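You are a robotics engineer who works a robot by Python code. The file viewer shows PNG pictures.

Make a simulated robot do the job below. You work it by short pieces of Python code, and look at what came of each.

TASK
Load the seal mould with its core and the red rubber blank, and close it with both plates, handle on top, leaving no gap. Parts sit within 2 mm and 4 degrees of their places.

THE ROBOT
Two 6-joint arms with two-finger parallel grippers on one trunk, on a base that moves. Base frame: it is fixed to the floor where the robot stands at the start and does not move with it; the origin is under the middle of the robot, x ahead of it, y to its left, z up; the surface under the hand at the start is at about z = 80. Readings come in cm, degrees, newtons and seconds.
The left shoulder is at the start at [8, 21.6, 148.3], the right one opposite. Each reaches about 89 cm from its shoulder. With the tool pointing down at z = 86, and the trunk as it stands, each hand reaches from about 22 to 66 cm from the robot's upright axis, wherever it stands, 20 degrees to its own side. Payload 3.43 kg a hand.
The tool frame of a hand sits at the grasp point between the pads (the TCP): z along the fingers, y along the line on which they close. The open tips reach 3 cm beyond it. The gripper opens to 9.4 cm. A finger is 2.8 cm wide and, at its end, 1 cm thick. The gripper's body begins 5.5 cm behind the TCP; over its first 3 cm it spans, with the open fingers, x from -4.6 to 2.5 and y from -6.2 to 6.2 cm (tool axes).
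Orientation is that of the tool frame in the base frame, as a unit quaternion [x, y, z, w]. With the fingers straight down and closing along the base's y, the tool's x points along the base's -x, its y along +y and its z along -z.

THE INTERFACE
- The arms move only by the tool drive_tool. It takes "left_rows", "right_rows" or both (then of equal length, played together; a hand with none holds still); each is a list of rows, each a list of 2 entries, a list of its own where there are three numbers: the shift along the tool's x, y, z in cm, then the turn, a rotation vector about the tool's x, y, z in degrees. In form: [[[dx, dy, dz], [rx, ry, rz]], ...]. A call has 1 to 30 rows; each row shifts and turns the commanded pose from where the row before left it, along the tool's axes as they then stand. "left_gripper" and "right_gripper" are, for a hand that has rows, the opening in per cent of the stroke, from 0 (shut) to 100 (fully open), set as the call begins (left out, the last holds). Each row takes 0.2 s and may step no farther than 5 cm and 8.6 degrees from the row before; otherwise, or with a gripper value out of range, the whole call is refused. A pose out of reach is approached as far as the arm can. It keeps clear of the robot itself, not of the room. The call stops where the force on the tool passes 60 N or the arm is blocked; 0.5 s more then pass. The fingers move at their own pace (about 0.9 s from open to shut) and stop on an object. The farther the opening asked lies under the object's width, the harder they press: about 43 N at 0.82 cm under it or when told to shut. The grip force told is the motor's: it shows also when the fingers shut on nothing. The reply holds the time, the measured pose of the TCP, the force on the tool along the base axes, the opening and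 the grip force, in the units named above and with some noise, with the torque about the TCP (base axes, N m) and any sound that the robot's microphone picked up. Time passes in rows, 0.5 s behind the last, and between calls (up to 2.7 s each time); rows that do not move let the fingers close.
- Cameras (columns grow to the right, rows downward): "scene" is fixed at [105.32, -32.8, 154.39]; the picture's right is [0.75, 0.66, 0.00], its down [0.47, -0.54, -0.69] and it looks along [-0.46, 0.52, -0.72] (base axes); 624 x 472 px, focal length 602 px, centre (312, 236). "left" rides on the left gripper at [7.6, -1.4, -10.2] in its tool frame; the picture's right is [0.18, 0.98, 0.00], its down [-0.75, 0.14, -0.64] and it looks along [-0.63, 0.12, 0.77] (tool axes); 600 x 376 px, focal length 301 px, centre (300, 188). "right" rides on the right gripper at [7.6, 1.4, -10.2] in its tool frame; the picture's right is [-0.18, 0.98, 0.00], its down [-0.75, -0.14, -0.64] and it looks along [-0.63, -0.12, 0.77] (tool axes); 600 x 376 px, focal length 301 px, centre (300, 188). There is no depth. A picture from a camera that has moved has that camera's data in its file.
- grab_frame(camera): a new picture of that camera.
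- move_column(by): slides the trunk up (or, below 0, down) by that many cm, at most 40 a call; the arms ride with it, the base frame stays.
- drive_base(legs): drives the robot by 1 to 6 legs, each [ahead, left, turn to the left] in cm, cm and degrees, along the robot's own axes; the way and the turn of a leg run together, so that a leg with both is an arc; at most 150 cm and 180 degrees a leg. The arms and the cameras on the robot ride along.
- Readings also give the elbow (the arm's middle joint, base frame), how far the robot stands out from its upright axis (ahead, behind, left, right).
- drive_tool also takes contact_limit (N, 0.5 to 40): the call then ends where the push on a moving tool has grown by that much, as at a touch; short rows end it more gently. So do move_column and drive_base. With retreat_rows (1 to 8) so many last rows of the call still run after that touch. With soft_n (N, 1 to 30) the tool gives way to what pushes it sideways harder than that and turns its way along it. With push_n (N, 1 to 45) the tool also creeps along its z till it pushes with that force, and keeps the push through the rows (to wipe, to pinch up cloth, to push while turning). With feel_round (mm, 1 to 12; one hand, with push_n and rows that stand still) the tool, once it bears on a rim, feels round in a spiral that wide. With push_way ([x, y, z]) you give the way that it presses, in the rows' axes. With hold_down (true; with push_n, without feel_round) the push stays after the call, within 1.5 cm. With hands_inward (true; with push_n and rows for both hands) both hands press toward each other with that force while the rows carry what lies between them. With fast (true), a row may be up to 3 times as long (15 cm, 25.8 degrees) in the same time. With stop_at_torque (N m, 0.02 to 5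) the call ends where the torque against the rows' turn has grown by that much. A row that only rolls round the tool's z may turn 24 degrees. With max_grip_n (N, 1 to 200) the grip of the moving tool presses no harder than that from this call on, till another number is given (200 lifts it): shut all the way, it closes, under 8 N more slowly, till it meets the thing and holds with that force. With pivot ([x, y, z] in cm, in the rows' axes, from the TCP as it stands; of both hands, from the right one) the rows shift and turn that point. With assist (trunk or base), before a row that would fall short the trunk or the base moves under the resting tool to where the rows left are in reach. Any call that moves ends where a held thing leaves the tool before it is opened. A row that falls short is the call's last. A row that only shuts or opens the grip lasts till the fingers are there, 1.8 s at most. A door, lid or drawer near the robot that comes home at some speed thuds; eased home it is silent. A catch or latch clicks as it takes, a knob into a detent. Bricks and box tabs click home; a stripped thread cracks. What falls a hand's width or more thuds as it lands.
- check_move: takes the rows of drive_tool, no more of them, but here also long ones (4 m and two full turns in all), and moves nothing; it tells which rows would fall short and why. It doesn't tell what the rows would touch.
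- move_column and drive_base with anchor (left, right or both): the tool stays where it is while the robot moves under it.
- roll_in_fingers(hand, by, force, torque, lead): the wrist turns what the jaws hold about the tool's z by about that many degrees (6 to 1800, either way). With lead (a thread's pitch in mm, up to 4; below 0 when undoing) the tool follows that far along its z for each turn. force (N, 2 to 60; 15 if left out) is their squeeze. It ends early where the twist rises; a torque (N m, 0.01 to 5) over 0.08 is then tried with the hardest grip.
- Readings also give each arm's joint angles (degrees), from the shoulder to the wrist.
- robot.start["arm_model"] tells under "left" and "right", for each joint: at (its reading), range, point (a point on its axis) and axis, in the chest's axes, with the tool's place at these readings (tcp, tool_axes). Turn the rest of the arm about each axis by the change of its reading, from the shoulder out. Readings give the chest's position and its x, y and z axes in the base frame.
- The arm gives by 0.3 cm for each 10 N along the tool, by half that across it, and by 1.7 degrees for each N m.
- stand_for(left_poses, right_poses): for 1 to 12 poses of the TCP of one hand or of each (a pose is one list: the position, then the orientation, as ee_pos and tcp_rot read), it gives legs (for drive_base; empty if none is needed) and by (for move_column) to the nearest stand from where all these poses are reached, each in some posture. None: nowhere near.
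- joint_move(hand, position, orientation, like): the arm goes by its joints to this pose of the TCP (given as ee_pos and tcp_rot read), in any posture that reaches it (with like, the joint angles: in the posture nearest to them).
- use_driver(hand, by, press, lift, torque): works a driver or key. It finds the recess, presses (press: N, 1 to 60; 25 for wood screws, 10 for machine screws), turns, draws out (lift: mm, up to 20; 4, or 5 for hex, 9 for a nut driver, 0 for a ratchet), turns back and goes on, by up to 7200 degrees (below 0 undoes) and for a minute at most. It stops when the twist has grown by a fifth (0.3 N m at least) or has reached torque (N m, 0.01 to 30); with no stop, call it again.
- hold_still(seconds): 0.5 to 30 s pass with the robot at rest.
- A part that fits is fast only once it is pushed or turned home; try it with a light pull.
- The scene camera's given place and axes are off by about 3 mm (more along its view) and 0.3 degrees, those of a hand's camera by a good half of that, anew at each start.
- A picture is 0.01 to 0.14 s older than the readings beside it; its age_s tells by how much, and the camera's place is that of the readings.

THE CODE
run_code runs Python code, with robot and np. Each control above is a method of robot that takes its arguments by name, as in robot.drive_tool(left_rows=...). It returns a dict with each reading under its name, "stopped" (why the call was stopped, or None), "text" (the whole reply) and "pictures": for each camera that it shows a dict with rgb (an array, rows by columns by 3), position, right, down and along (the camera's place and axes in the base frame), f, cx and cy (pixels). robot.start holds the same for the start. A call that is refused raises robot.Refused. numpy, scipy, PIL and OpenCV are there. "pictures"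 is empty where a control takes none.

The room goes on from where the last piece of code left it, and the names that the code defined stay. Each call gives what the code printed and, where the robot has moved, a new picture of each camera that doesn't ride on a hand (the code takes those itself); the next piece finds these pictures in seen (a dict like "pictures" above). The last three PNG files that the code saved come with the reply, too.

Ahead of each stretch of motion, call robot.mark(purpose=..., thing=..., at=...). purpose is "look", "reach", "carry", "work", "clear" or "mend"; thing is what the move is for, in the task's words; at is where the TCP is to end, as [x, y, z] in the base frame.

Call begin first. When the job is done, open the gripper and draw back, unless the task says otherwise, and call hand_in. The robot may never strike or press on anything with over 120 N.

Request:
begin()

```text
The code runs in /workdir/runs/start0.
time_s: 0.0
left_ee_pos: [45.22, 41.0, 102.32]
left_tcp_rot: [-0.001, 1.0, 0.0, 0.0]
left_force: [-0.3, 1.0, -0.1]
left_ft_torque: [-0.02, 0.01, -0.03]
left_width: 9.39
left_grasp_force: 0.2
left_joint angles: [27.7, 12.2, 0.0, 101.2, 0.0, -113.4, -27.7]
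left_elbow: [18.08, 26.81, 113.53]
right_ee_pos: [45.57, -6.25, 102.34]
right_tcp_rot: [0.0, 1.0, 0.0, 0.001]
right_force: [-0.8, -0.2, -0.2]
right_ft_torque: [0.03, 0.02, 0.03]
right_width: 9.43
right_grasp_force: 0.1
right_joint angles: [-22.2, 10.3, 0.0, 103.7, 0.0, -114.1, 22.2]
right_elbow: [17.55, -17.69, 113.46]
trunk travel left (down, up): [-81.4, 2.6]
robot x, y, heading: [-0.14, -0.21, -0.1]
stands out: [50.8, 33.2, 47.3, 30.7]
chest position: [0.02, -0.01, 148.3]
chest axes: [[1.0, 0.0, -0.0002], [0.0, 1.0, -0.0001], [0.0002, 0.0001, 1.0]]
at 0 s; pictures: scene
```

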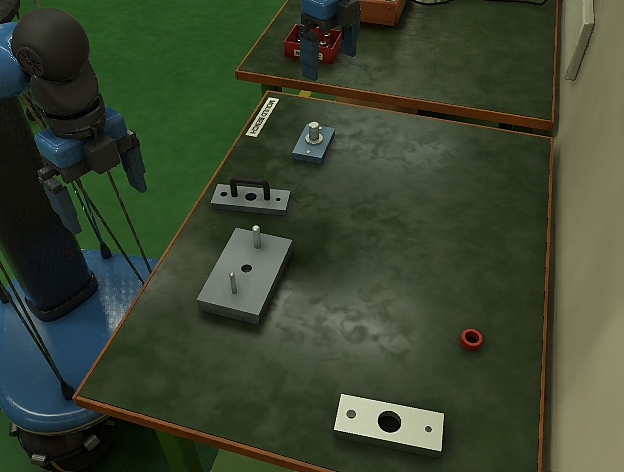

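```python
from PIL import Image
import cv2, json
print(robot.start.keys())
print(robot.start['arm_model'])
P={}
for c in ['scene','left','right']:
    r=robot.grab_frame(camera=c)
    p=r['pictures'][c]; P[c]=p
    print(c,{k:v for k,v in p.items() if k!='rgb'})
Image.fromarray(P['left']['rgb']).resize((1200,752),Image.LANCZOS).save('l.png')
Image.fromarray(P['right']['rgb']).resize((1200,752),Image.LANCZOS).save('r.png')
Image.fromarray(P['scene']['rgb']).resize((1872,1416),Image.LANCZOS).save('s.png')
```

```text
dict_keys(['stopped', 'text', 'time_s', 'left_ee_pos', 'left_tcp_rot', 'left_force', 'left_ft_torque', 'left_width', 'left_grasp_force', 'left_joint angles', 'left_elbow', 'right_ee_pos', 'right_tcp_rot', 'right_force', 'right_ft_torque', 'right_width', 'right_grasp_force', 'right_joint angles', 'right_elbow', 'trunk travel left (down, up)', 'robot x, y, heading', 'stands out', 'chest position', 'chest axes', 'pictures', 'arm_model'])
{'left': {'at': [27.71, 12.24, 0.0, 101.18, 0.02, -113.4, -27.66], 'range': [[-107.0, 107.0], [-66.0, 124.0], [0.0, 0.0], [2.0, 147.0], [-164.0, 164.0], [-115.0, 115.0], [-172.0, 172.0]], 'point': [[7.97, 21.55, 10.21], [7.97, 21.55, 0.02], [10.01, 22.62, -10.6], [17.98, 26.81, -34.61], [27.54, 31.83, -33.97], [45.08, 41.05, -25.38], [45.08, 41.04, -32.38]], 'axis': [[-0.0002, -0.0001, 1.0], [0.4651, -0.8853, 0.0], [0.0, 0.0, 0.0], [0.4651, -0.8853, 0.0], [-0.8123, -0.4267, -0.3975], [0.4649, -0.8853, 0.0004], [-0.0006, 0.0002, 1.0]], 'slides': [False, False, False, False, False, False, False], 'tcp': [45.09, 41.04, -45.88], 'tool_axes': [[-1.0, -0.0008, -0.0006], [-0.0008, 1.0, -0.0002], [0.0006, -0.0002, -1.0]]}, 'right': {'at': [-22.16, 10.35, 0.0, 103.74, 0.0, -114.08, 22.16], 'range': [[-107.0, 107.0], [-66.0, 124.0], [0.0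, 0.0], [2.0, 147.0], [-164.0, 164.0], [-115.0, 115.0], [-172.0, 172.0]], 'point': [[7.97, -21.57, 10.21], [7.97, -21.57, 0.02], [9.78, -20.84, -10.67], [17.38, -17.74, -34.97], [27.37, -13.67, -34.2], [45.62, -6.24, -25.38], [45.63, -6.24, -32.38]], 'axis': [[0.0002, 0.0001, -1.0], [0.3772, -0.9261, 0.0], [0.0, 0.0, 0.0], [0.3772, -0.9261, 0.0], [0.8454, 0.3444, 0.4083], [0.3772, -0.9261, 0.0], [0.0002, 0.0, -1.0]], 'slides': [False, False, False, False, False, False, False], 'tcp': [45.63, -6.24, -45.88], 'tool_axes': [[-1.0, 0.0, -0.0002], [0.0, 1.0, 0.0], [0.0002, 0.0, -1.0]]}}
scene {'position': array([105.32, -32.8 , 154.39]), 'right': array([0.753, 0.658, 0.   ]), 'down': array([ 0.4739, -0.5423, -0.6937]), 'along': array([-0.4565,  0.5224, -0.7202]), 'f': 602.5, 'cx': 312.0, 'cy': 236.0, 'age_s': 0.091}
left {'position': array([ 37.42,  39.5 , 112.54]), 'right': array([-1.852e-01,  9.827e-01, -8.000e-04]), 'down': array([0.7535, 0.1425, 0.6419]), 'along': array([ 0.6308,  0.1183, -0.7668]), 'f': 300.7, 'cx': 300.0, 'cy': 188.0, 'age_s': 0.026}
right {'position': array([ 38.09,  -4.71, 112.57]), 'right': array([ 1.849e-01,  9.828e-01, -4.000e-04]), 'down': array([ 0.7544, -0.1417,  0.641 ]), 'along': array([ 0.6299, -0.1188, -0.7676]), 'f': 300.7, 'cx': 300.0, 'cy': 188.0, 'age_s': 0.031}
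at 0 s; pictures: l.png, r.png, s.png
```

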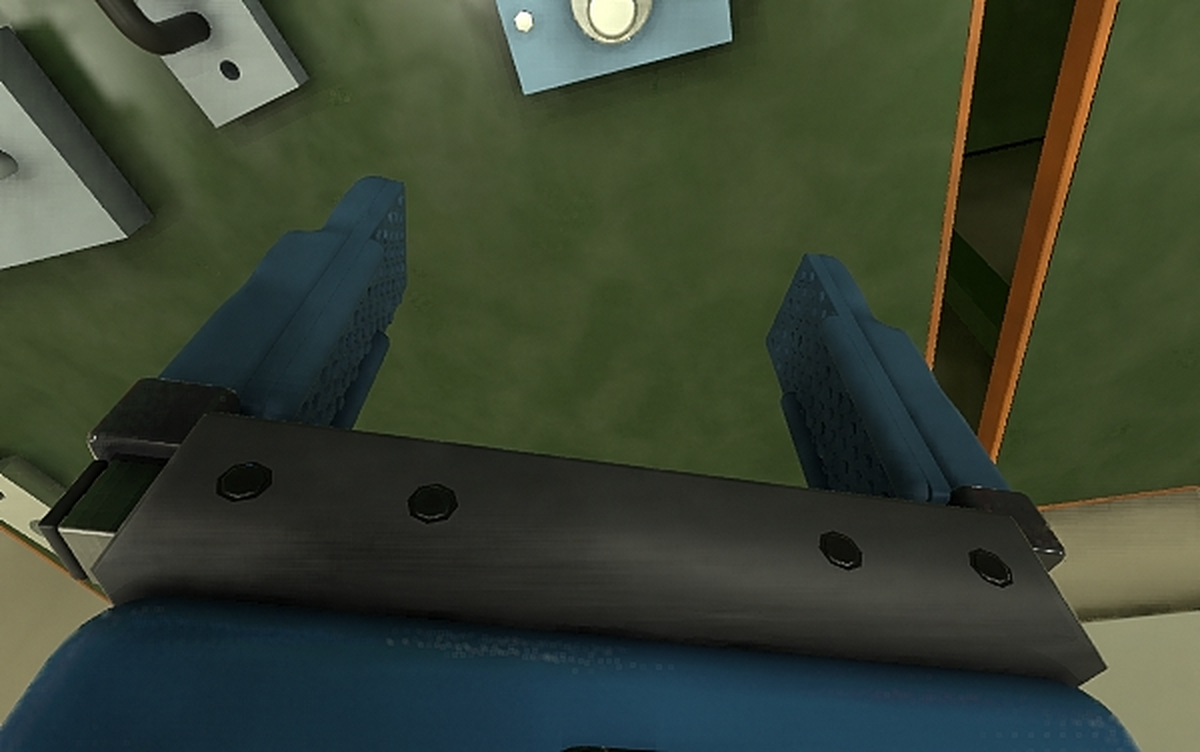

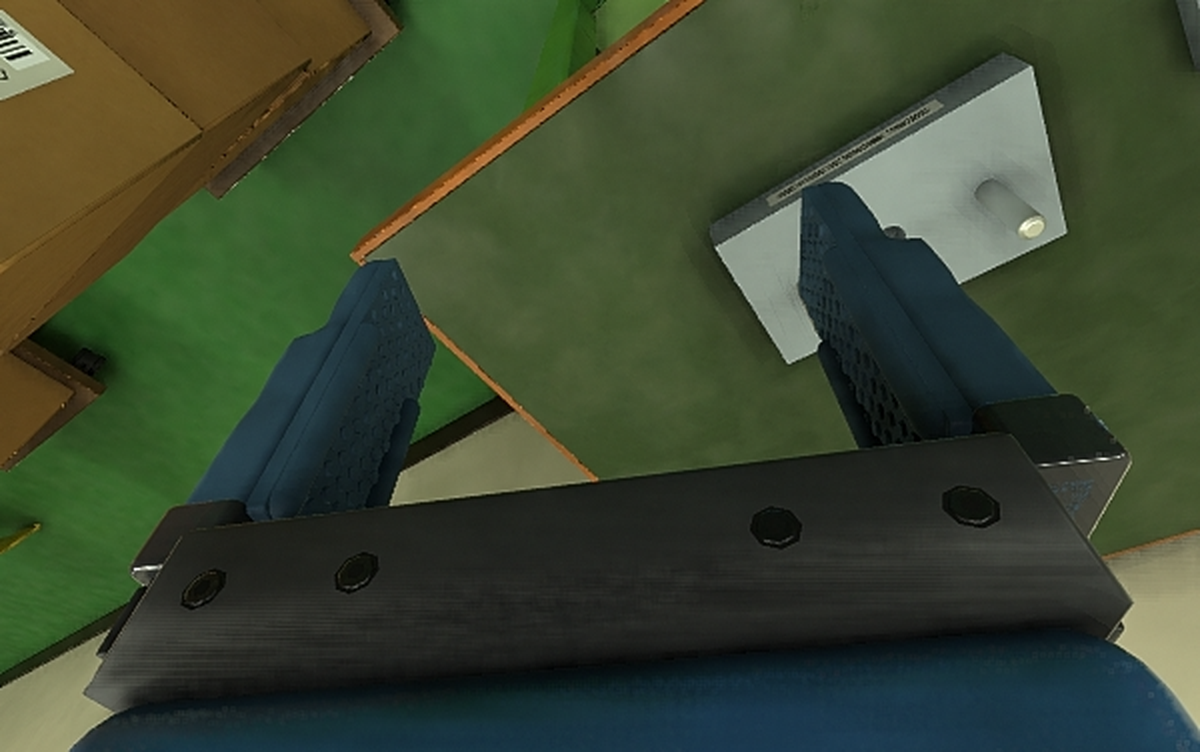

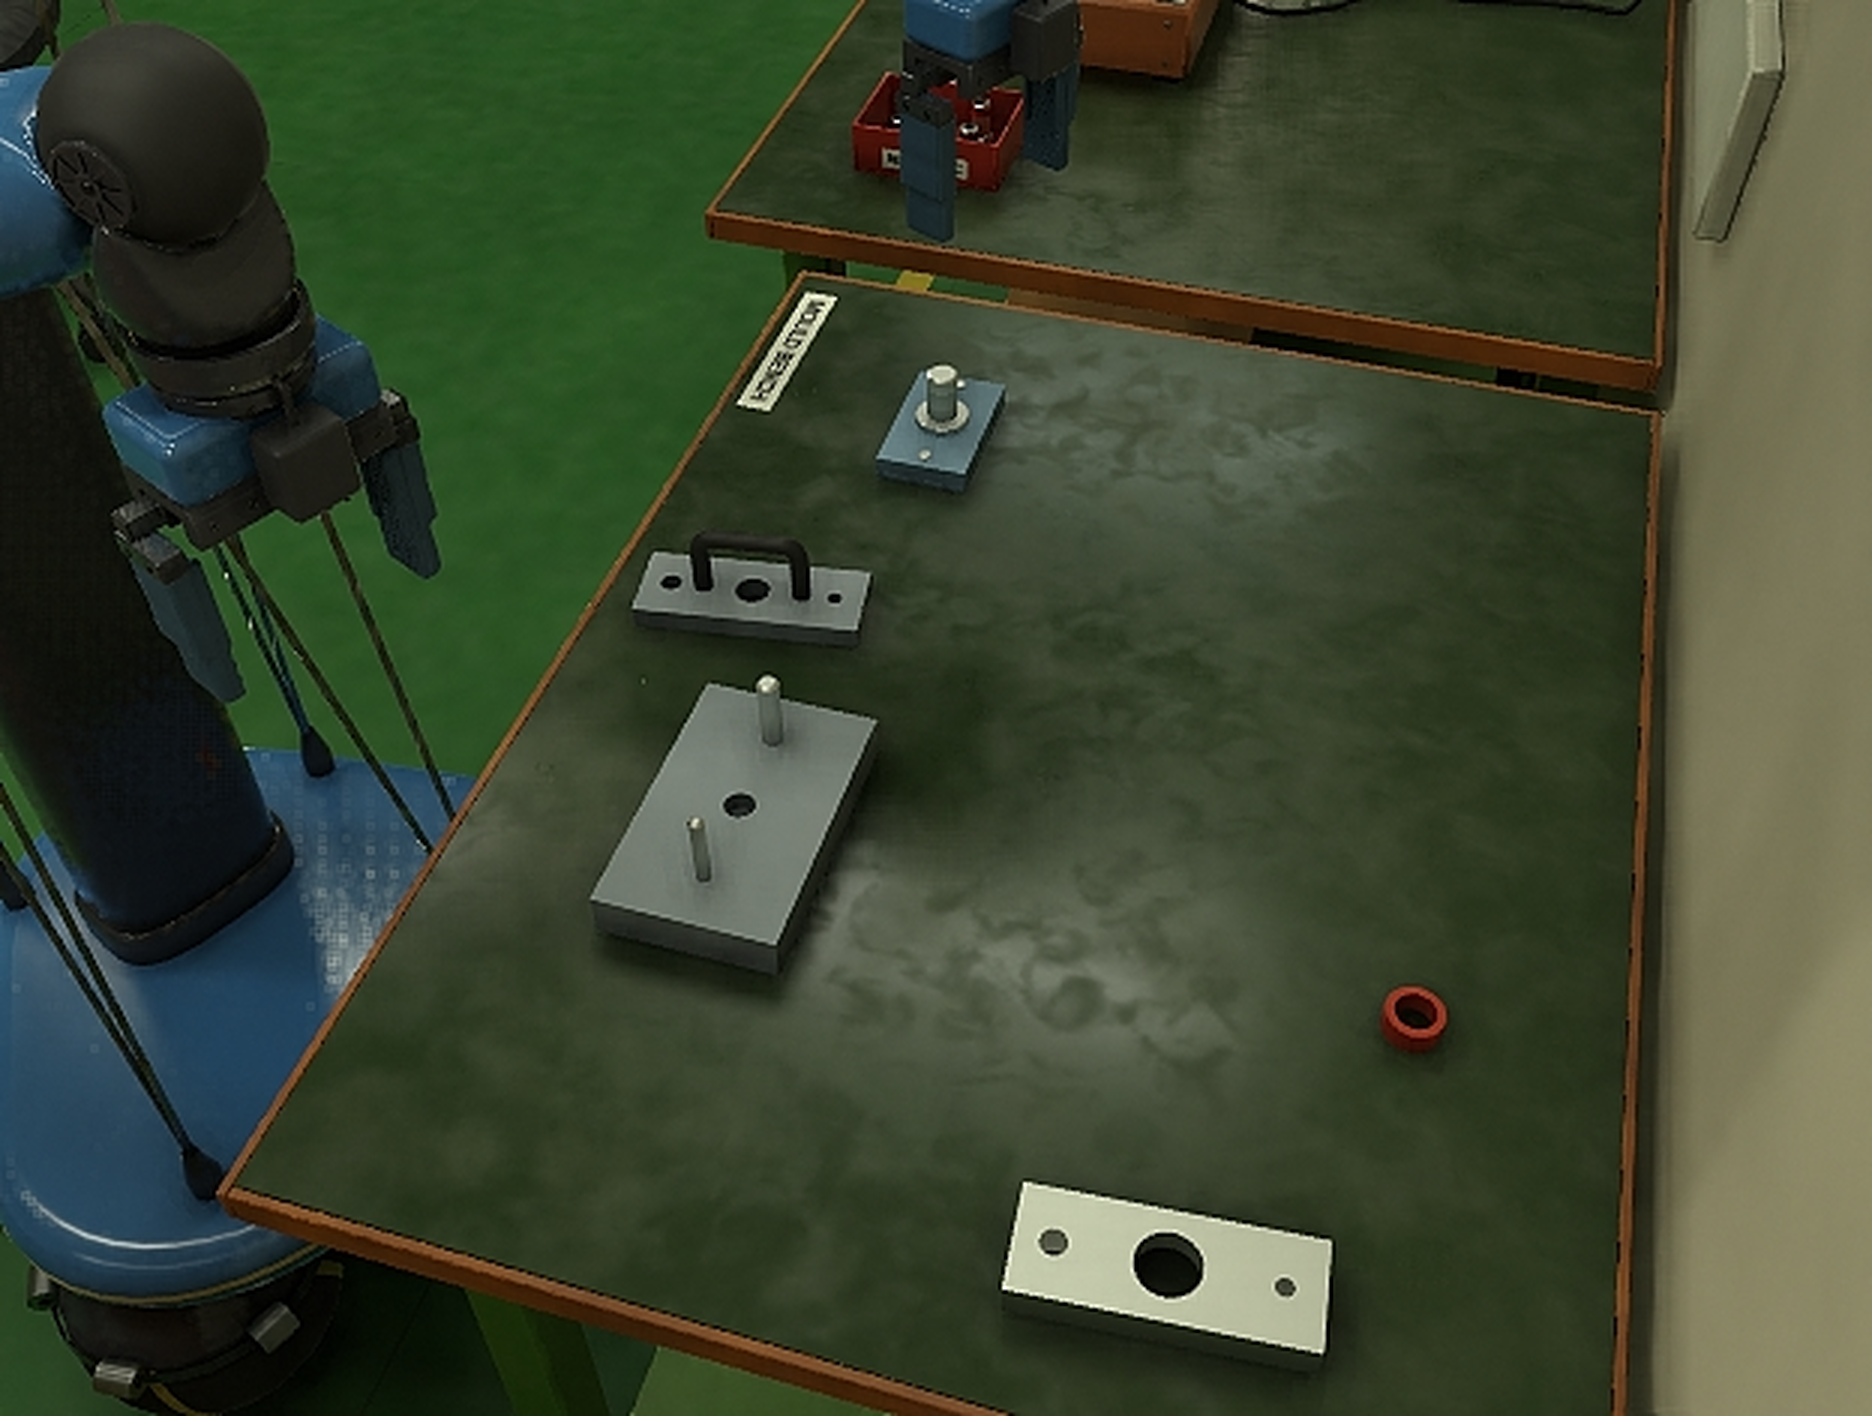

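```python
def avg(c,n=8):
    ims=[];p=None
    for i in range(n):
        p=robot.grab_frame(camera=c)['pictures'][c]; ims.append(p['rgb'].astype(np.float32))
    q=dict(p); q['rgb']=np.mean(ims,0); q['std']=np.std(ims,0).mean()
    return q
def crop(p,x0,y0,x1,y1,s,name,gam=1.0,grid=False):
    a=np.clip(p['rgb'],0,255).astype(np.float32)
    a=(255*(a/255)**gam)
    M=np.array([[s,0,-x0*s+ (s-1)/2],[0,s,-y0*s+(s-1)/2]],np.float32)
    o=cv2.warpAffine(a,M,(int((x1-x0)*s),int((y1-y0)*s)),flags=cv2.INTER_CUBIC)
    o=np.clip(o,0,255).astype(np.uint8)
    if name: Image.fromarray(o).save(name)
    return o
S0=avg('scene',12);L0=avg('left',8);R0=avg('right',8)
print(S0['std'],L0['std'],R0['std'])
o=crop(R0,370,30,490,120,10,None,0.7)
M=cv2.getRotationMatrix2D((600,450),-31,1); 
Image.fromarray(cv2.warpAffine(o,M,(1200,900))).save('a.png')
crop(S0,185,110,345,330,7,'b.png',0.8)
crop(S0,320,310,500,470,7,'c.png',0.8)
```

```text
0.7146914 2.5940413 2.2883441
at 0 s; pictures: a.png, b.png, c.png
```

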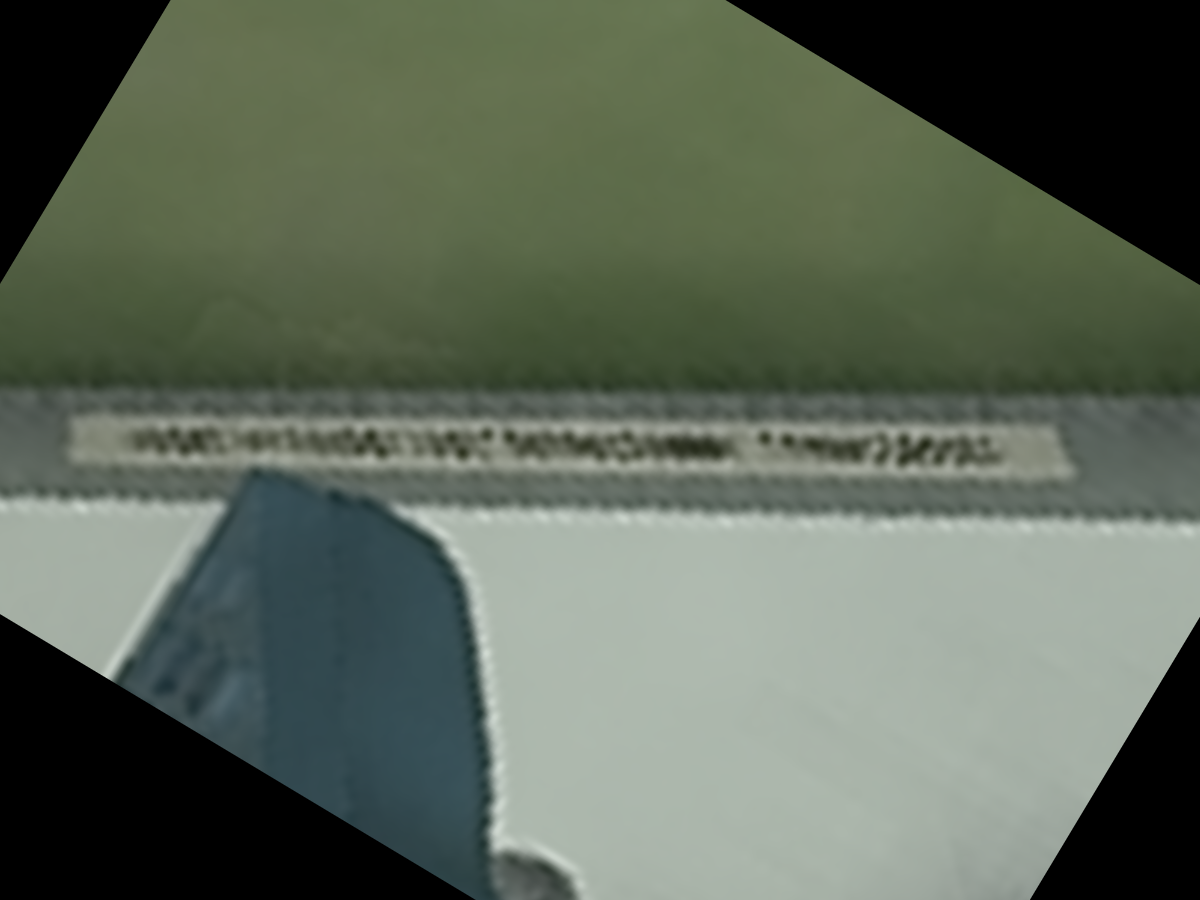

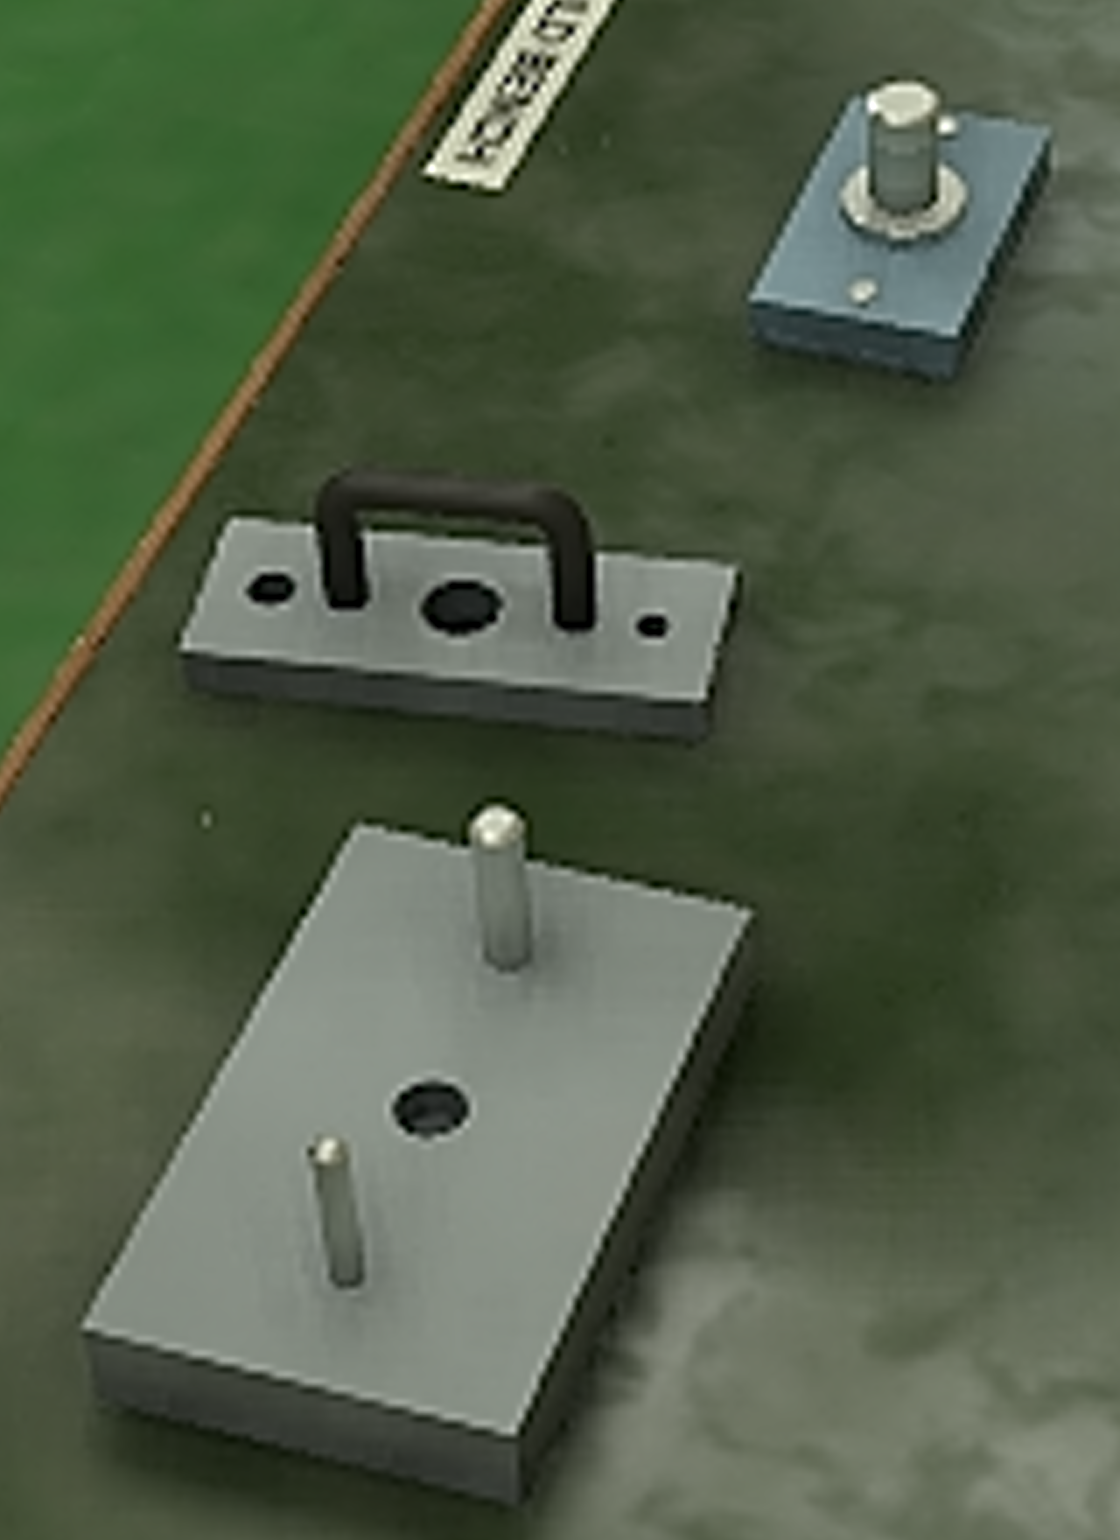

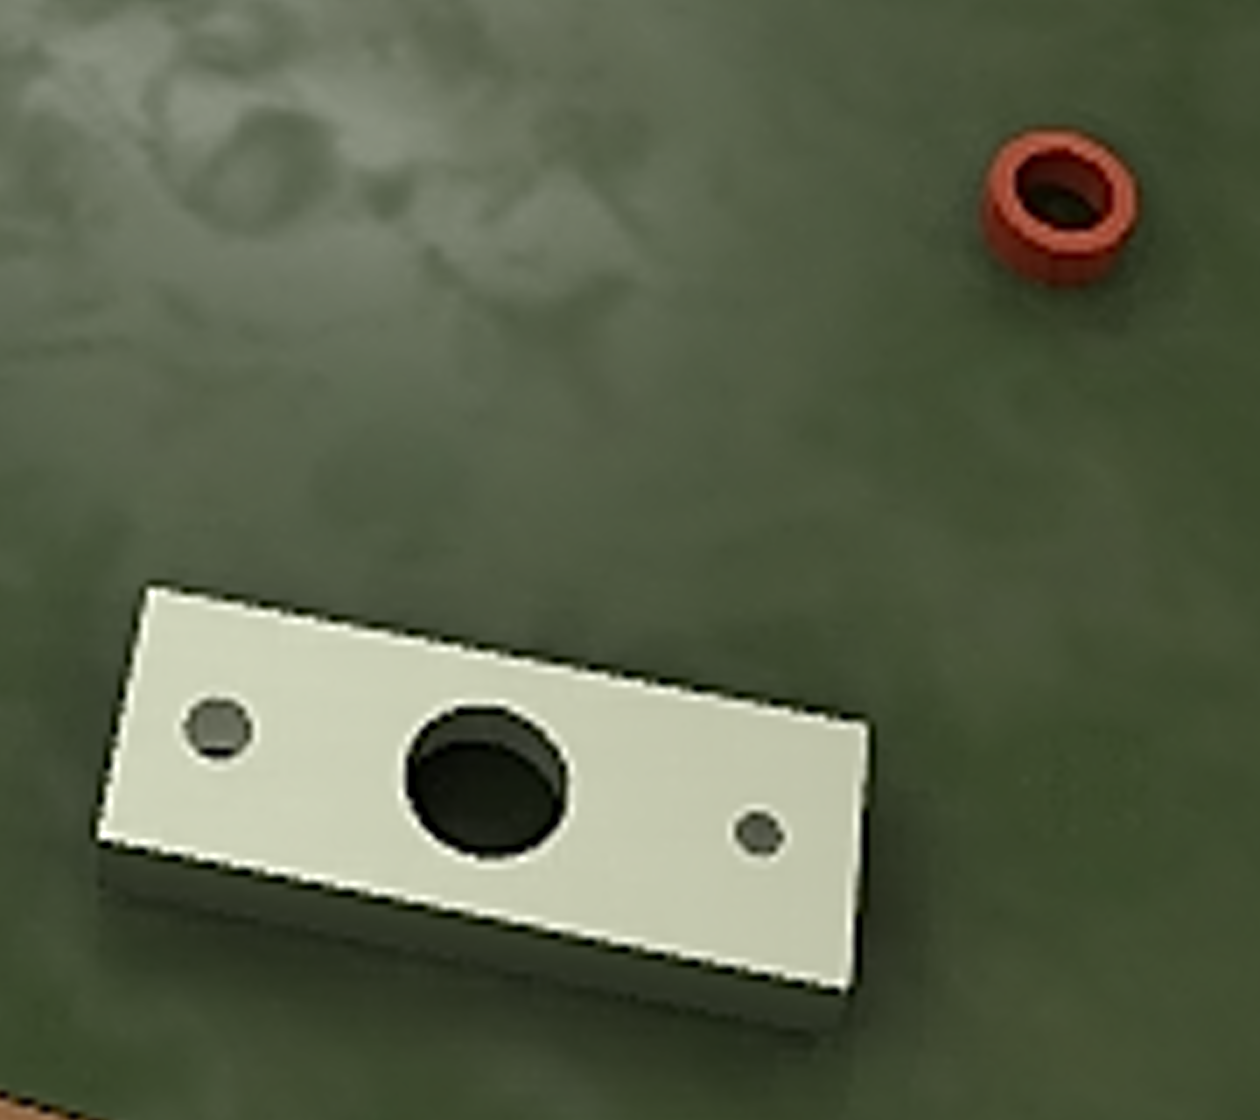

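```python
from scipy.spatial.transform import Rotation as Rot
from scipy.optimize import least_squares
np.set_printoptions(precision=2,suppress=True)
def ray(p,u,v):
    d=p['along']+p['right']*(u-p['cx'])/p['f']+p['down']*(v-p['cy'])/p['f']
    return d/np.linalg.norm(d)
def hit(p,u,v,z):
    d=ray(p,u,v); return p['position']+d*(z-p['position'][2])/d[2]
def proj(p,X):
    d=np.asarray(X,float)-p['position']; z=d@p['along']
    return np.stack([p['cx']+p['f']*(d@p['right'])/z,p['cy']+p['f']*(d@p['down'])/z],-1)
def tri(obs):
    A=np.zeros((3,3));b=np.zeros(3)
    for p,u,v in obs:
        d=ray(p,u,v);M=np.eye(3)-np.outer(d,d);A+=M;b+=M@p['position']
    X=np.linalg.solve(A,b)
    return X,[proj(p,X)-[u,v] for p,u,v in obs]
# pixel convention: continuous coordinates, pixel i spans i..i+1
B=lambda x,y:(185+x/7,110+y/7)
C=lambda x,y:(320+x/7,310+y/7)
print('base corners')
for s,r in [((82,1328),(715/2,245/2)),((357,823),(1032/2,68/2)),((753,911),(1067/2,232/2)),((520,1437),(789/2,364/2))]:
    print(tri([(S0,*B(*s)),(R0,*r)]))
print(tri([(S0,*B(753,911)),(R0,1067/2,232/2),(L0,127/2,237/2)]))
print('pin top',tri([(S0,*B(497,825)),(R0,1032/2,226/2)]))
print('top plate', tri([(S0,*B(741,567)),(L0,298/2,85/2)]), tri([(S0,*B(707,702)),(L0,217/2,127/2)]),tri([(S0,*B(653,625)),(L0,230/2,70/2)]))
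print('stand', tri([(S0,*B(958,338)),(L0,526/2,94/2)]),tri([(S0,*B(1052,128)),(L0,732/2,41/2)]),tri([(S0,*B(904,102)),(L0,612/2,14/2)]))
def vert(p,top,bot,z0=80):
    X=hit(p,*bot,z0)
    zs=np.linspace(z0,z0+10,1001); e=[np.linalg.norm(proj(p,[X[0],X[1],z])-top) for z in zs]
    return X,zs[np.argmin(e)]-z0
print(vert(S0,B(520,1437),B(521,1507)),vert(S0,B(707,702),B(705,745)),vert(S0,B(958,338),B(955,382)),vert(S0,C(851,990),C(843,1037)))
```

```text
base corners
(array([54.99, -1.54, 81.81]), [array([ 1.27, -0.9 ]), array([-2.02, -0.34])])
(array([48.44, 13.11, 82.18]), [array([ 1.4 , -1.97]), array([-5.24,  0.09])])
(array([57.56, 17.25, 82.11]), [array([ 1.15, -1.95]), array([-4.18, -0.34])])
(array([64.29,  2.57, 82.04]), [array([ 1.3 , -1.26]), array([-2.07, -0.43])])
(array([57.46, 17.01, 82.33]), [array([-0.31, -2.37]), array([-5.08,  0.09]), array([2.51, 1.46])])
pin top (array([54.19, 12.44, 86.38]), [array([ 1.18, -1.84]), array([-4.41, -0.37])])
top plate (array([48.13, 26.53, 80.8 ]), [array([-0.91, -0.02]), array([1.37, 1.5 ])]) (array([50.95, 22.2 , 80.82]), [array([-0.87, -0.04]), array([1.32, 1.26])]) (array([47.99, 23.39, 80.85]), [array([-0.71, -0.06]), array([1.16, 1.17])])
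stand (array([46.37, 37.48, 80.85]), [array([-0.28,  0.04]), array([0.35, 0.44])]) (array([42.21, 46.66, 80.92]), [array([-0.  , -0.01]), array([ 0.02, -0.05])]) (array([41.6 , 40.76, 84.74]), [array([ 0.01, -0.01]), array([ 0.  , -0.08])])
(array([64.47,  1.97, 80.  ]), np.float64(2.469999999999999)) (array([51.5 , 21.72, 80.  ]), np.float64(1.4899999999999949)) (array([46.91, 36.81, 80.  ]), np.float64(1.5400000000000063)) (array([96.08,  2.47, 80.  ]), np.float64(1.8199999999999932))
at 0 s; pictures: none, as the robot has not moved
```

```python
r=robot.grab_frame(camera='left'); print(r.keys()); print(r['text'])
A=[]
for i in range(12):
    r=robot.grab_frame(camera='left');p=r['pictures']['left']
    A.append(np.r_[p['position'],p['along']*57.3,p['right']*57.3])
A=np.array(A);print(A.mean(0),A.std(0))
for n,(u,v) in dict(c1=(220/3,1192/3),c2=(803/3,270/3),c3=(1662/3,410/3),e=(1627/3,1410/3),f=(1005/3,1412/3)).items(): print(n,hit(S0,u,v,80))
for n,(u,v),z in [('cav c',C(488,781),81.8),('cav big',C(218,728),81.8),('cav small',C(759,833),81.8),('k1',C(148,586),81.8),('k2',C(869,722),81.8),('k3',C(851,990),81.8),('k4',C(97,838),81.8),
   ('blank',C(1062,190),81.3),('hole',B(431,1108),82.5),('pinB',B(508,955),82.5),('pinS',B(346,1275),82.5),('top c',B(461,606),81.5),('top big',B(271,588),81.5),('top small',B(653,625),81.5),('core',B(904,200),81.8)]:
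    print(n,hit(S0,u,v,z))
print(hit(S0,180,470,40),hit(S0,180,470,60))
# label, rectified on the base's side face
a=hit(R0,715/2,245/2,82.2);b=hit(R0,1032/2,68/2,82.2)
W,H=1600,260
ss,tt=np.meshgrid(np.linspace(0,1,W),np.linspace(0,2.6,H))
X=b+(a-b)*ss[...,None]-np.array([0,0,1])*tt[...,None]
uv=proj(R0,X)-0.5
o=cv2.remap(R0['rgb'],uv[...,0].astype(np.float32),uv[...,1].astype(np.float32),cv2.INTER_CUBIC)
Image.fromarray(np.clip(o*2,0,255).astype(np.uint8)).save('a.png')
crop(L0,230,0,380,60,8,'b.png')
crop(S0,285,110,345,170,16,'c.png')
```

```text
dict_keys(['stopped', 'text', 'taken', 'pictures'])
taken
[ 37.42  39.5  112.54  36.14   6.78 -43.94 -10.61  56.31  -0.05] [0. 0. 0. 0. 0. 0. 0. 0. 0.]
c1 [ 53.76 -23.23  80.  ]
c2 [20.87 48.77 80.  ]
c3 [76.81 74.78 80.  ]
e [106.48   9.55  80.  ]
f [87.05 -7.54 80.  ]
cav c [88.73  1.42 81.8 ]
cav big [84.33 -1.03 81.8 ]
cav small [93.06  3.85 81.8 ]
k1 [81.49  0.39 81.8 ]
k2 [93.38  7.04 81.8 ]
k3 [95.94  2.44 81.8 ]
k4 [84.02 -4.18 81.8 ]
blank [89.83 20.12 81.3 ]
hole [56.64  7.25 82.5 ]
pinB [54.63 11.73 82.5 ]
pinS [58.67  2.66 82.5 ]
top c [44.41 20.25 81.5 ]
top big [40.24 17.52 81.5 ]
top small [48.6  22.96 81.5 ]
core [41.99 40.32 81.8 ]
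[ 54.76 -13.42  40.  ] [ 63.6  -16.81  60.  ]
at 0 s; pictures: a.png, b.png, c.png
```

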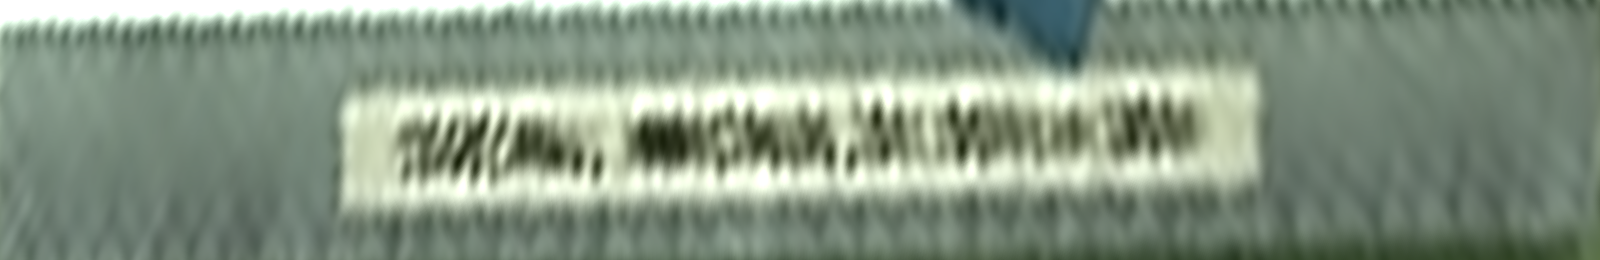

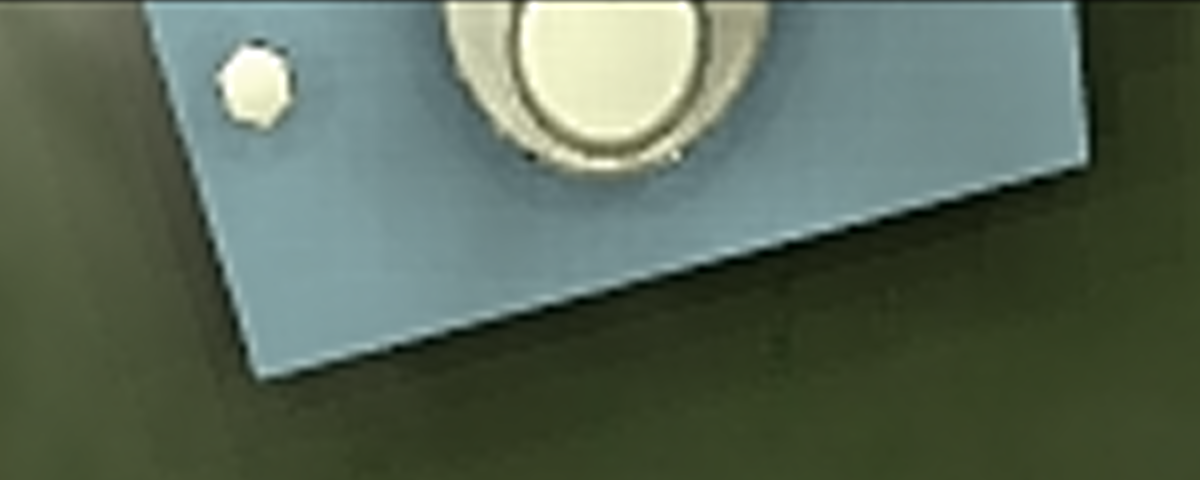

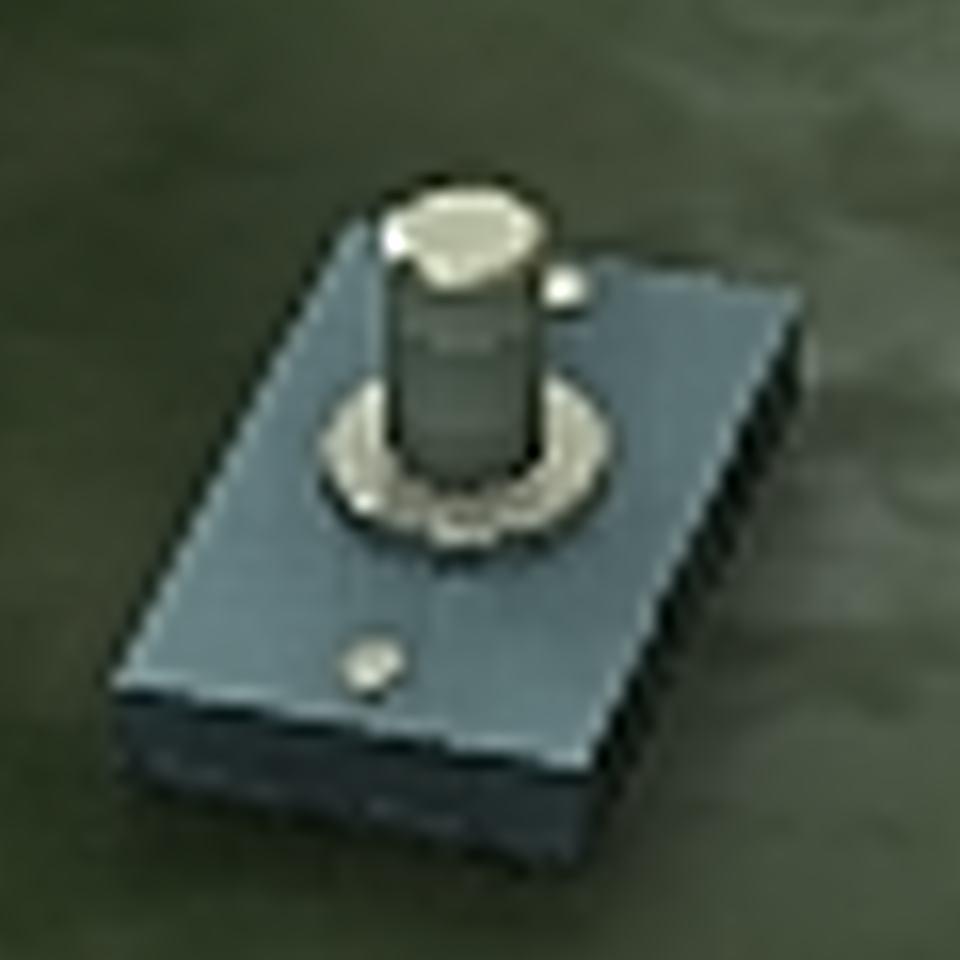

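```python
crop(S0,0,220,340,472,4,'a.png',0.6)
crop(R0,150,0,400,150,5,'b.png',0.7)
AM=robot.start['arm_model']
def fk(hand,q):
    m=AM[hand];R=np.eye(3);t=np.zeros(3)
    for i in range(7):
        ax=np.array(m['axis'][i]);
        if np.linalg.norm(ax)<.5: continue
        Ri=Rot.from_rotvec(ax/np.linalg.norm(ax)*np.radians(q[i]-m['at'][i])).as_matrix();pt=np.array(m['point'][i])
        t=R@(pt-Ri@pt)+t;R=R@Ri
    return R@np.array(m['tcp'])+t, R@np.array(m['tool_axes']).T
# planar reach table, tool down
tab=[]
for j2 in np.arange(-66,124,1.):
    for j4 in np.arange(8,147,1.):
        if abs(j2+j4)>113: continue
        p,R=fk('right',[0,j2,0,j4,0,-(j2+j4),0]); tab.append((p[0]-7.97,p[2]+148.3,j2,j4))
tab=np.array(tab)
for z in range(80,118,3):
    s=tab[abs(tab[:,1]-z)<.5]; print(z,s[:,0].min().round(1),s[:,0].max().round(1)) if len(s) else print(z,None)
ub=np.array([0.9096,0.4155]);wb=np.array([-0.4155,0.9096])
for n,(u,v),z in [('light',(215,450),0),('light2',(211,471),0),('col',(60,305),25),('shell',(55,422),25),('shell2',(150,260),25),('shell3',(105,412),25),('wheel',(55,470),3)]:
    X=hit(S0,u,v,z);print(n,X,X[:2]@ub,X[:2]@wb)
```

```text
80 -49.2 49.3
83 -52.0 52.1
86 -54.4 54.4
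89 -56.6 56.5
92 -58.5 58.4
95 -60.2 60.2
98 -1.9 61.8
101 -1.0 63.0
104 12.8 64.3
107 51.0 65.3
110 55.0 66.1
113 58.1 66.8
116 60.5 67.4
light [39.93  2.95  0.  ] 37.545141147415485 -13.902591292244756
light2 [43.32 -1.54  0.  ] 38.76016186345613 -19.403460427448742
col [-10.73  -2.85  25.  ] -10.94118396820227 1.8622173297696862
shell [ 17.88 -22.51  25.  ] 6.914378732021228 -27.90524677866376
shell2 [-5.43 23.24 25.  ] 4.717453966038058 23.39165883614008
shell3 [ 24.45 -13.46  25.  ] 16.64735709348199 -22.40543386700485
wheel [ 14.51 -28.04   3.  ] 1.5433245362444816 -31.533597178889906
at 0 s; pictures: a.png, b.png
```

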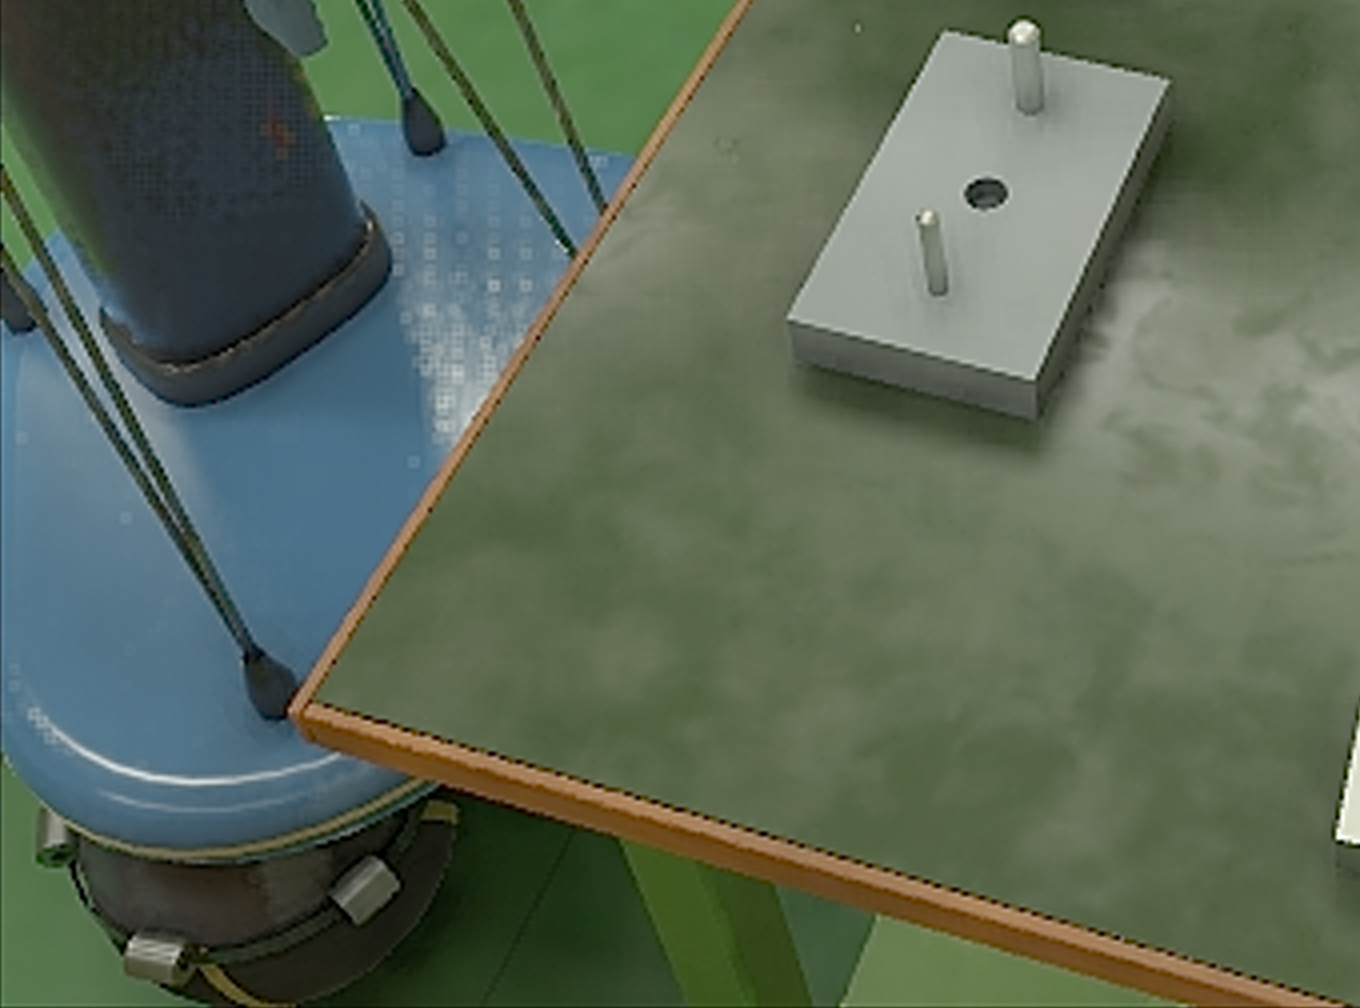

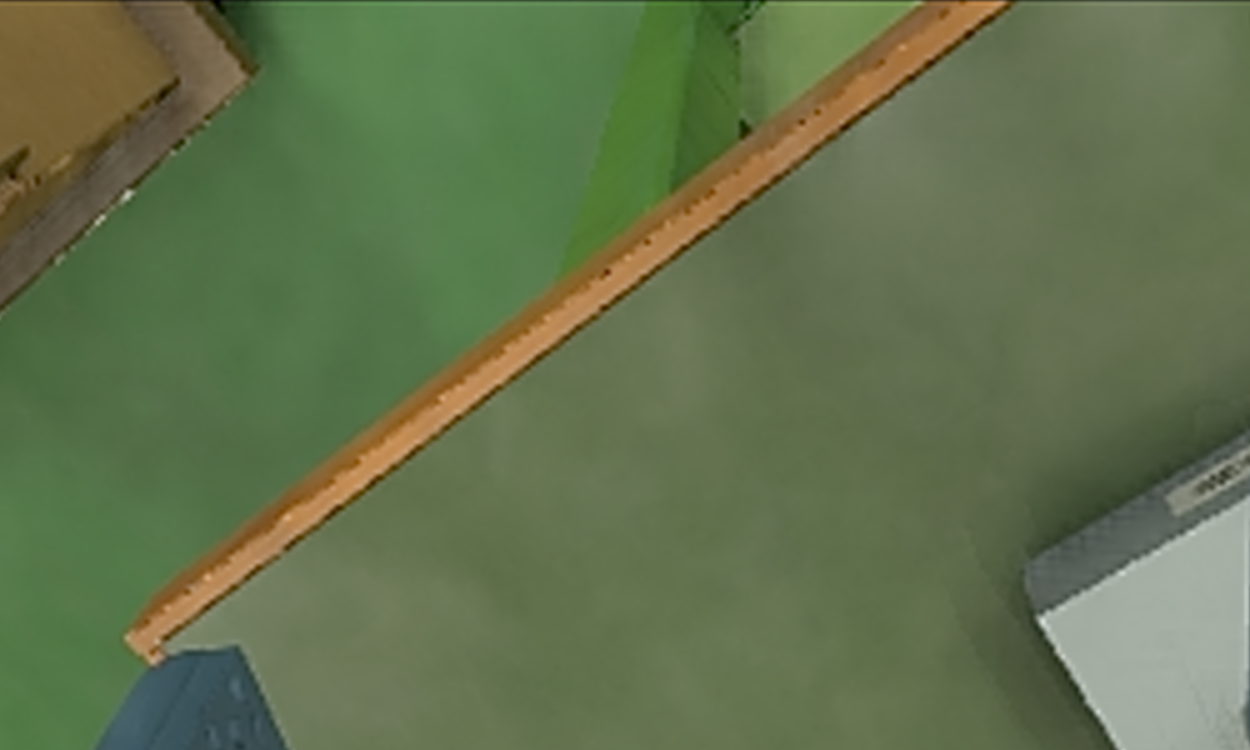

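```python
def Rdown(psi): return Rot.from_euler('z',psi,degrees=True)*Rot.from_quat([0,1,0,0])
def pose(p,psi): return list(map(float,p))+list(map(float,Rdown(psi).as_quat()))
def xy_int(p1,a,p2,b):
    d1=ray(p1,*a)[:2];d2=ray(p2,*b)[:2]
    s=np.linalg.solve(np.c_[d1,-d2],p2['position'][:2]-p1['position'][:2]);X=p1['position'][:2]+s[0]*d1
    return X,round(X@ub,1),round(X@wb,1)
print('leg front right',xy_int(S0,(164.5,451),R0,(270.5,27)))
print('leg back left',xy_int(S0,(198.5,457),R0,(298,16)))
for z in [10,15,20,25,30,35]:
    print(z,[ (hit(S0,u,v,z)[:2]@ub).round(1) for u,v in [(219,449),(210.5,471)]],[(hit(S0,u,v,z)[:2]@wb).round(1) for u,v in [(219,449),(210.5,471)]], [((hit(R0,u,v,z)[:2]@ub).round(1),(hit(R0,u,v,z)[:2]@wb).round(1)) for u,v in [(302,1),(298.5,6)]])
for z in [20,25,30]:
    print(z,[hit(S0,u/4,220+v/4,z)[:2] for u,v in [(0,740),(60,815),(200,855),(330,835),(430,785),(330,120),(630,155),(270,700),(425,140),(15,320)]])
print(robot.stand_for(right_poses=[pose([89.8,20.1,82.8],24),pose([88.7,1.4,83],29)]))
print(robot.stand_for(right_poses=[pose([89.8,20.1,82.8],24),pose([88.7,1.4,83],29),pose([56.6,7.3,92],-66)]))
print(robot.stand_for(right_poses=[pose([89.8,20.1,82.8],24),pose([88.7,1.4,83],29),pose([56.6,7.3,92],-66)],left_poses=[pose([42,40.3,86],0),pose([56.6,7.3,90],0),pose([44.4,20.3,86],33)]))
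```

```text
leg front right (array([ 51.36, -13.61]), np.float64(41.1), np.float64(-33.7))
leg back left (array([52.39, -7.92]), np.float64(44.4), np.float64(-29.0))
10 [np.float64(41.3), np.float64(41.5)] [np.float64(-17.2), np.float64(-22.9)] [(np.float64(44.8), np.float64(-28.0)), (np.float64(45.2), np.float64(-29.5))]
15 [np.float64(42.7), np.float64(42.9)] [np.float64(-19.2), np.float64(-24.7)] [(np.float64(44.2), np.float64(-27.6)), (np.float64(44.6), np.float64(-29.1))]
20 [np.float64(44.1), np.float64(44.3)] [np.float64(-21.1), np.float64(-26.5)] [(np.float64(43.6), np.float64(-27.2)), (np.float64(44.0), np.float64(-28.6))]
25 [np.float64(45.5), np.float64(45.7)] [np.float64(-23.1), np.float64(-28.2)] [(np.float64(43.0), np.float64(-26.8)), (np.float64(43.4), np.float64(-28.2))]
30 [np.float64(46.9), np.float64(47.1)] [np.float64(-25.1), np.float64(-30.0)] [(np.float64(42.4), np.float64(-26.4)), (np.float64(42.8), np.float64(-27.7))]
35 [np.float64(48.4), np.float64(48.5)] [np.float64(-27.0), np.float64(-31.7)] [(np.float64(41.8), np.float64(-26.0)), (np.float64(42.2), np.float64(-27.2))]
20 [array([  0.5 , -28.46]), array([  7.72, -28.63]), array([ 16.23, -24.54]), array([ 20.91, -18.78]), array([ 22.71, -12.98]), array([-28.34,  14.5 ]), array([-8.42, 27.19]), array([ 10.54, -16.1 ]), array([-21.21,  18.02]), array([-28.65, -11.11])]
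25 [array([  4.4 , -28.62]), array([ 11.35, -28.79]), array([ 19.54, -24.85]), array([ 24.05, -19.3 ]), array([ 25.78, -13.72]), array([-23.37,  12.74]), array([-4.19, 24.96]), array([ 14.07, -16.72]), array([-16.51,  16.13]), array([-23.67, -11.91])]
30 [array([  8.3 , -28.78]), array([ 14.99, -28.94]), array([ 22.85, -25.15]), array([ 27.19, -19.83]), array([ 28.85, -14.45]), array([-18.39,  10.98]), array([ 0.04, 22.73]), array([ 17.6 , -17.34]), array([-11.8 ,  14.23]), array([-18.68, -12.72])]
{'stopped': None, 'text': 'legs: [[15.0, -7.5, 0.0], [0.0, 0.0, 90.0]]\nby: -20.0', 'legs': [[15.0, -7.5, 0.0], [0.0, 0.0, 90.0]], 'by': -20.0, 'pictures': {}}
{'stopped': None, 'text': 'legs: None\nby: None', 'legs': None, 'by': None, 'pictures': {}}
{'stopped': None, 'text': 'legs: None\nby: None', 'legs': None, 'by': None, 'pictures': {}}
at 0 s; pictures: scene
```

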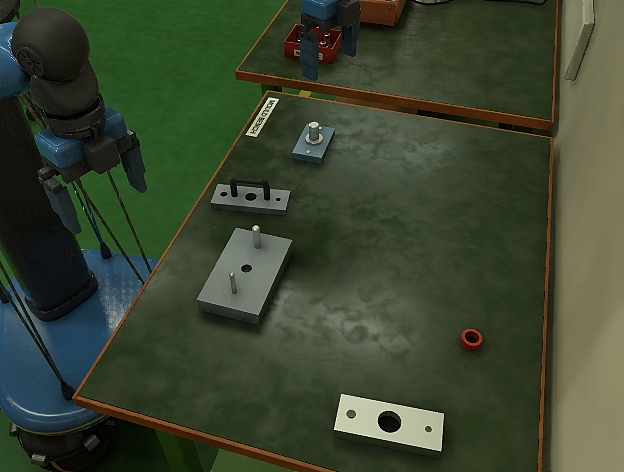

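```python
LOG=[]
def rd(r,tag=''):
    global last
    last=r; LOG.append((tag,{k:v for k,v in r.items() if k not in('pictures',)}))
    print(tag,'| stop:',r['stopped'],'| t',r.get('time_s'),'pos',r.get('right_ee_pos'),'eul',(Rot.from_quat(r['right_tcp_rot'])*Rot.from_quat([0,1,0,0]).inv()).as_euler('xyz',degrees=True),'F',r.get('right_force'),'T',r.get('right_ft_torque'),'w',r.get('right_width'),'g',r.get('right_grasp_force'),'q',r.get('right_joint angles'),'chest',r.get('chest position'))
    return r
robot.mark(purpose='reach',thing='core',at=[42,40.5,86])
r=rd(robot.move_column(by=-7),'column')
print(r['text'])
R1=avg('right',10);L1=avg('left',8)
print({k:v for k,v in R1.items() if k!='rgb'})
Image.fromarray(R1['rgb'].astype(np.uint8)).resize((1200,752),Image.LANCZOS).save('r.png')
Image.fromarray(L1['rgb'].astype(np.uint8)).resize((1200,752),Image.LANCZOS).save('l.png')
```

```text
column | stop: None | t 1.4 pos [45.73, -6.24, 95.35] eul [ 0.   -0.11  0.  ] F [-0.2, 0.0, 0.6] T [0.0, 0.03, -0.03] w 9.43 g 0.0 q [-22.1, 10.4, 0.0, 103.8, 0.0, -114.1, 22.1] chest [0.11, 0.01, 141.27]
time_s: 1.4
left_ee_pos: [45.14, 41.01, 95.44]
left_tcp_rot: [-0.001, 1.0, 0.0, 0.0]
left_force: [0.1, -0.3, -0.6]
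left_ft_torque: [-0.04, 0.02, -0.01]
left_width: 9.39
left_grasp_force: 0.0
left_joint angles: [27.7, 12.3, 0.0, 101.2, 0.0, -113.5, -27.7]
left_elbow: [18.04, 26.98, 106.61]
right_ee_pos: [45.73, -6.24, 95.35]
right_tcp_rot: [0.0, 1.0, 0.0, 0.001]
right_force: [-0.2, 0.0, 0.6]
right_ft_torque: [0.0, 0.03, -0.03]
right_width: 9.43
right_grasp_force: 0.0
right_joint angles: [-22.1, 10.4, 0.0, 103.8, 0.0, -114.1, 22.1]
right_elbow: [17.69, -17.53, 106.67]
trunk travel left (down, up): [-74.4, 9.6]
robot x, y, heading: [-0.14, -0.21, -0.1]
stands out: [50.8, 33.2, 47.3, 30.7]
chest position: [0.11, 0.01, 141.27]
chest axes: [[1.0, 0.0, -0.0003], [0.0, 1.0, -0.0001], [0.0003, 0.0001, 1.0]]
{'position': array([ 38.13,  -4.87, 105.62]), 'right': array([ 0.18,  0.98, -0.  ]), 'down': array([ 0.75, -0.14,  0.64]), 'along': array([ 0.63, -0.12, -0.77]), 'f': 300.7, 'cx': 300.0, 'cy': 188.0, 'age_s': 0.023, 'std': np.float32(2.0984473)}
at 1 s; pictures: scene, r.png, l.png
```

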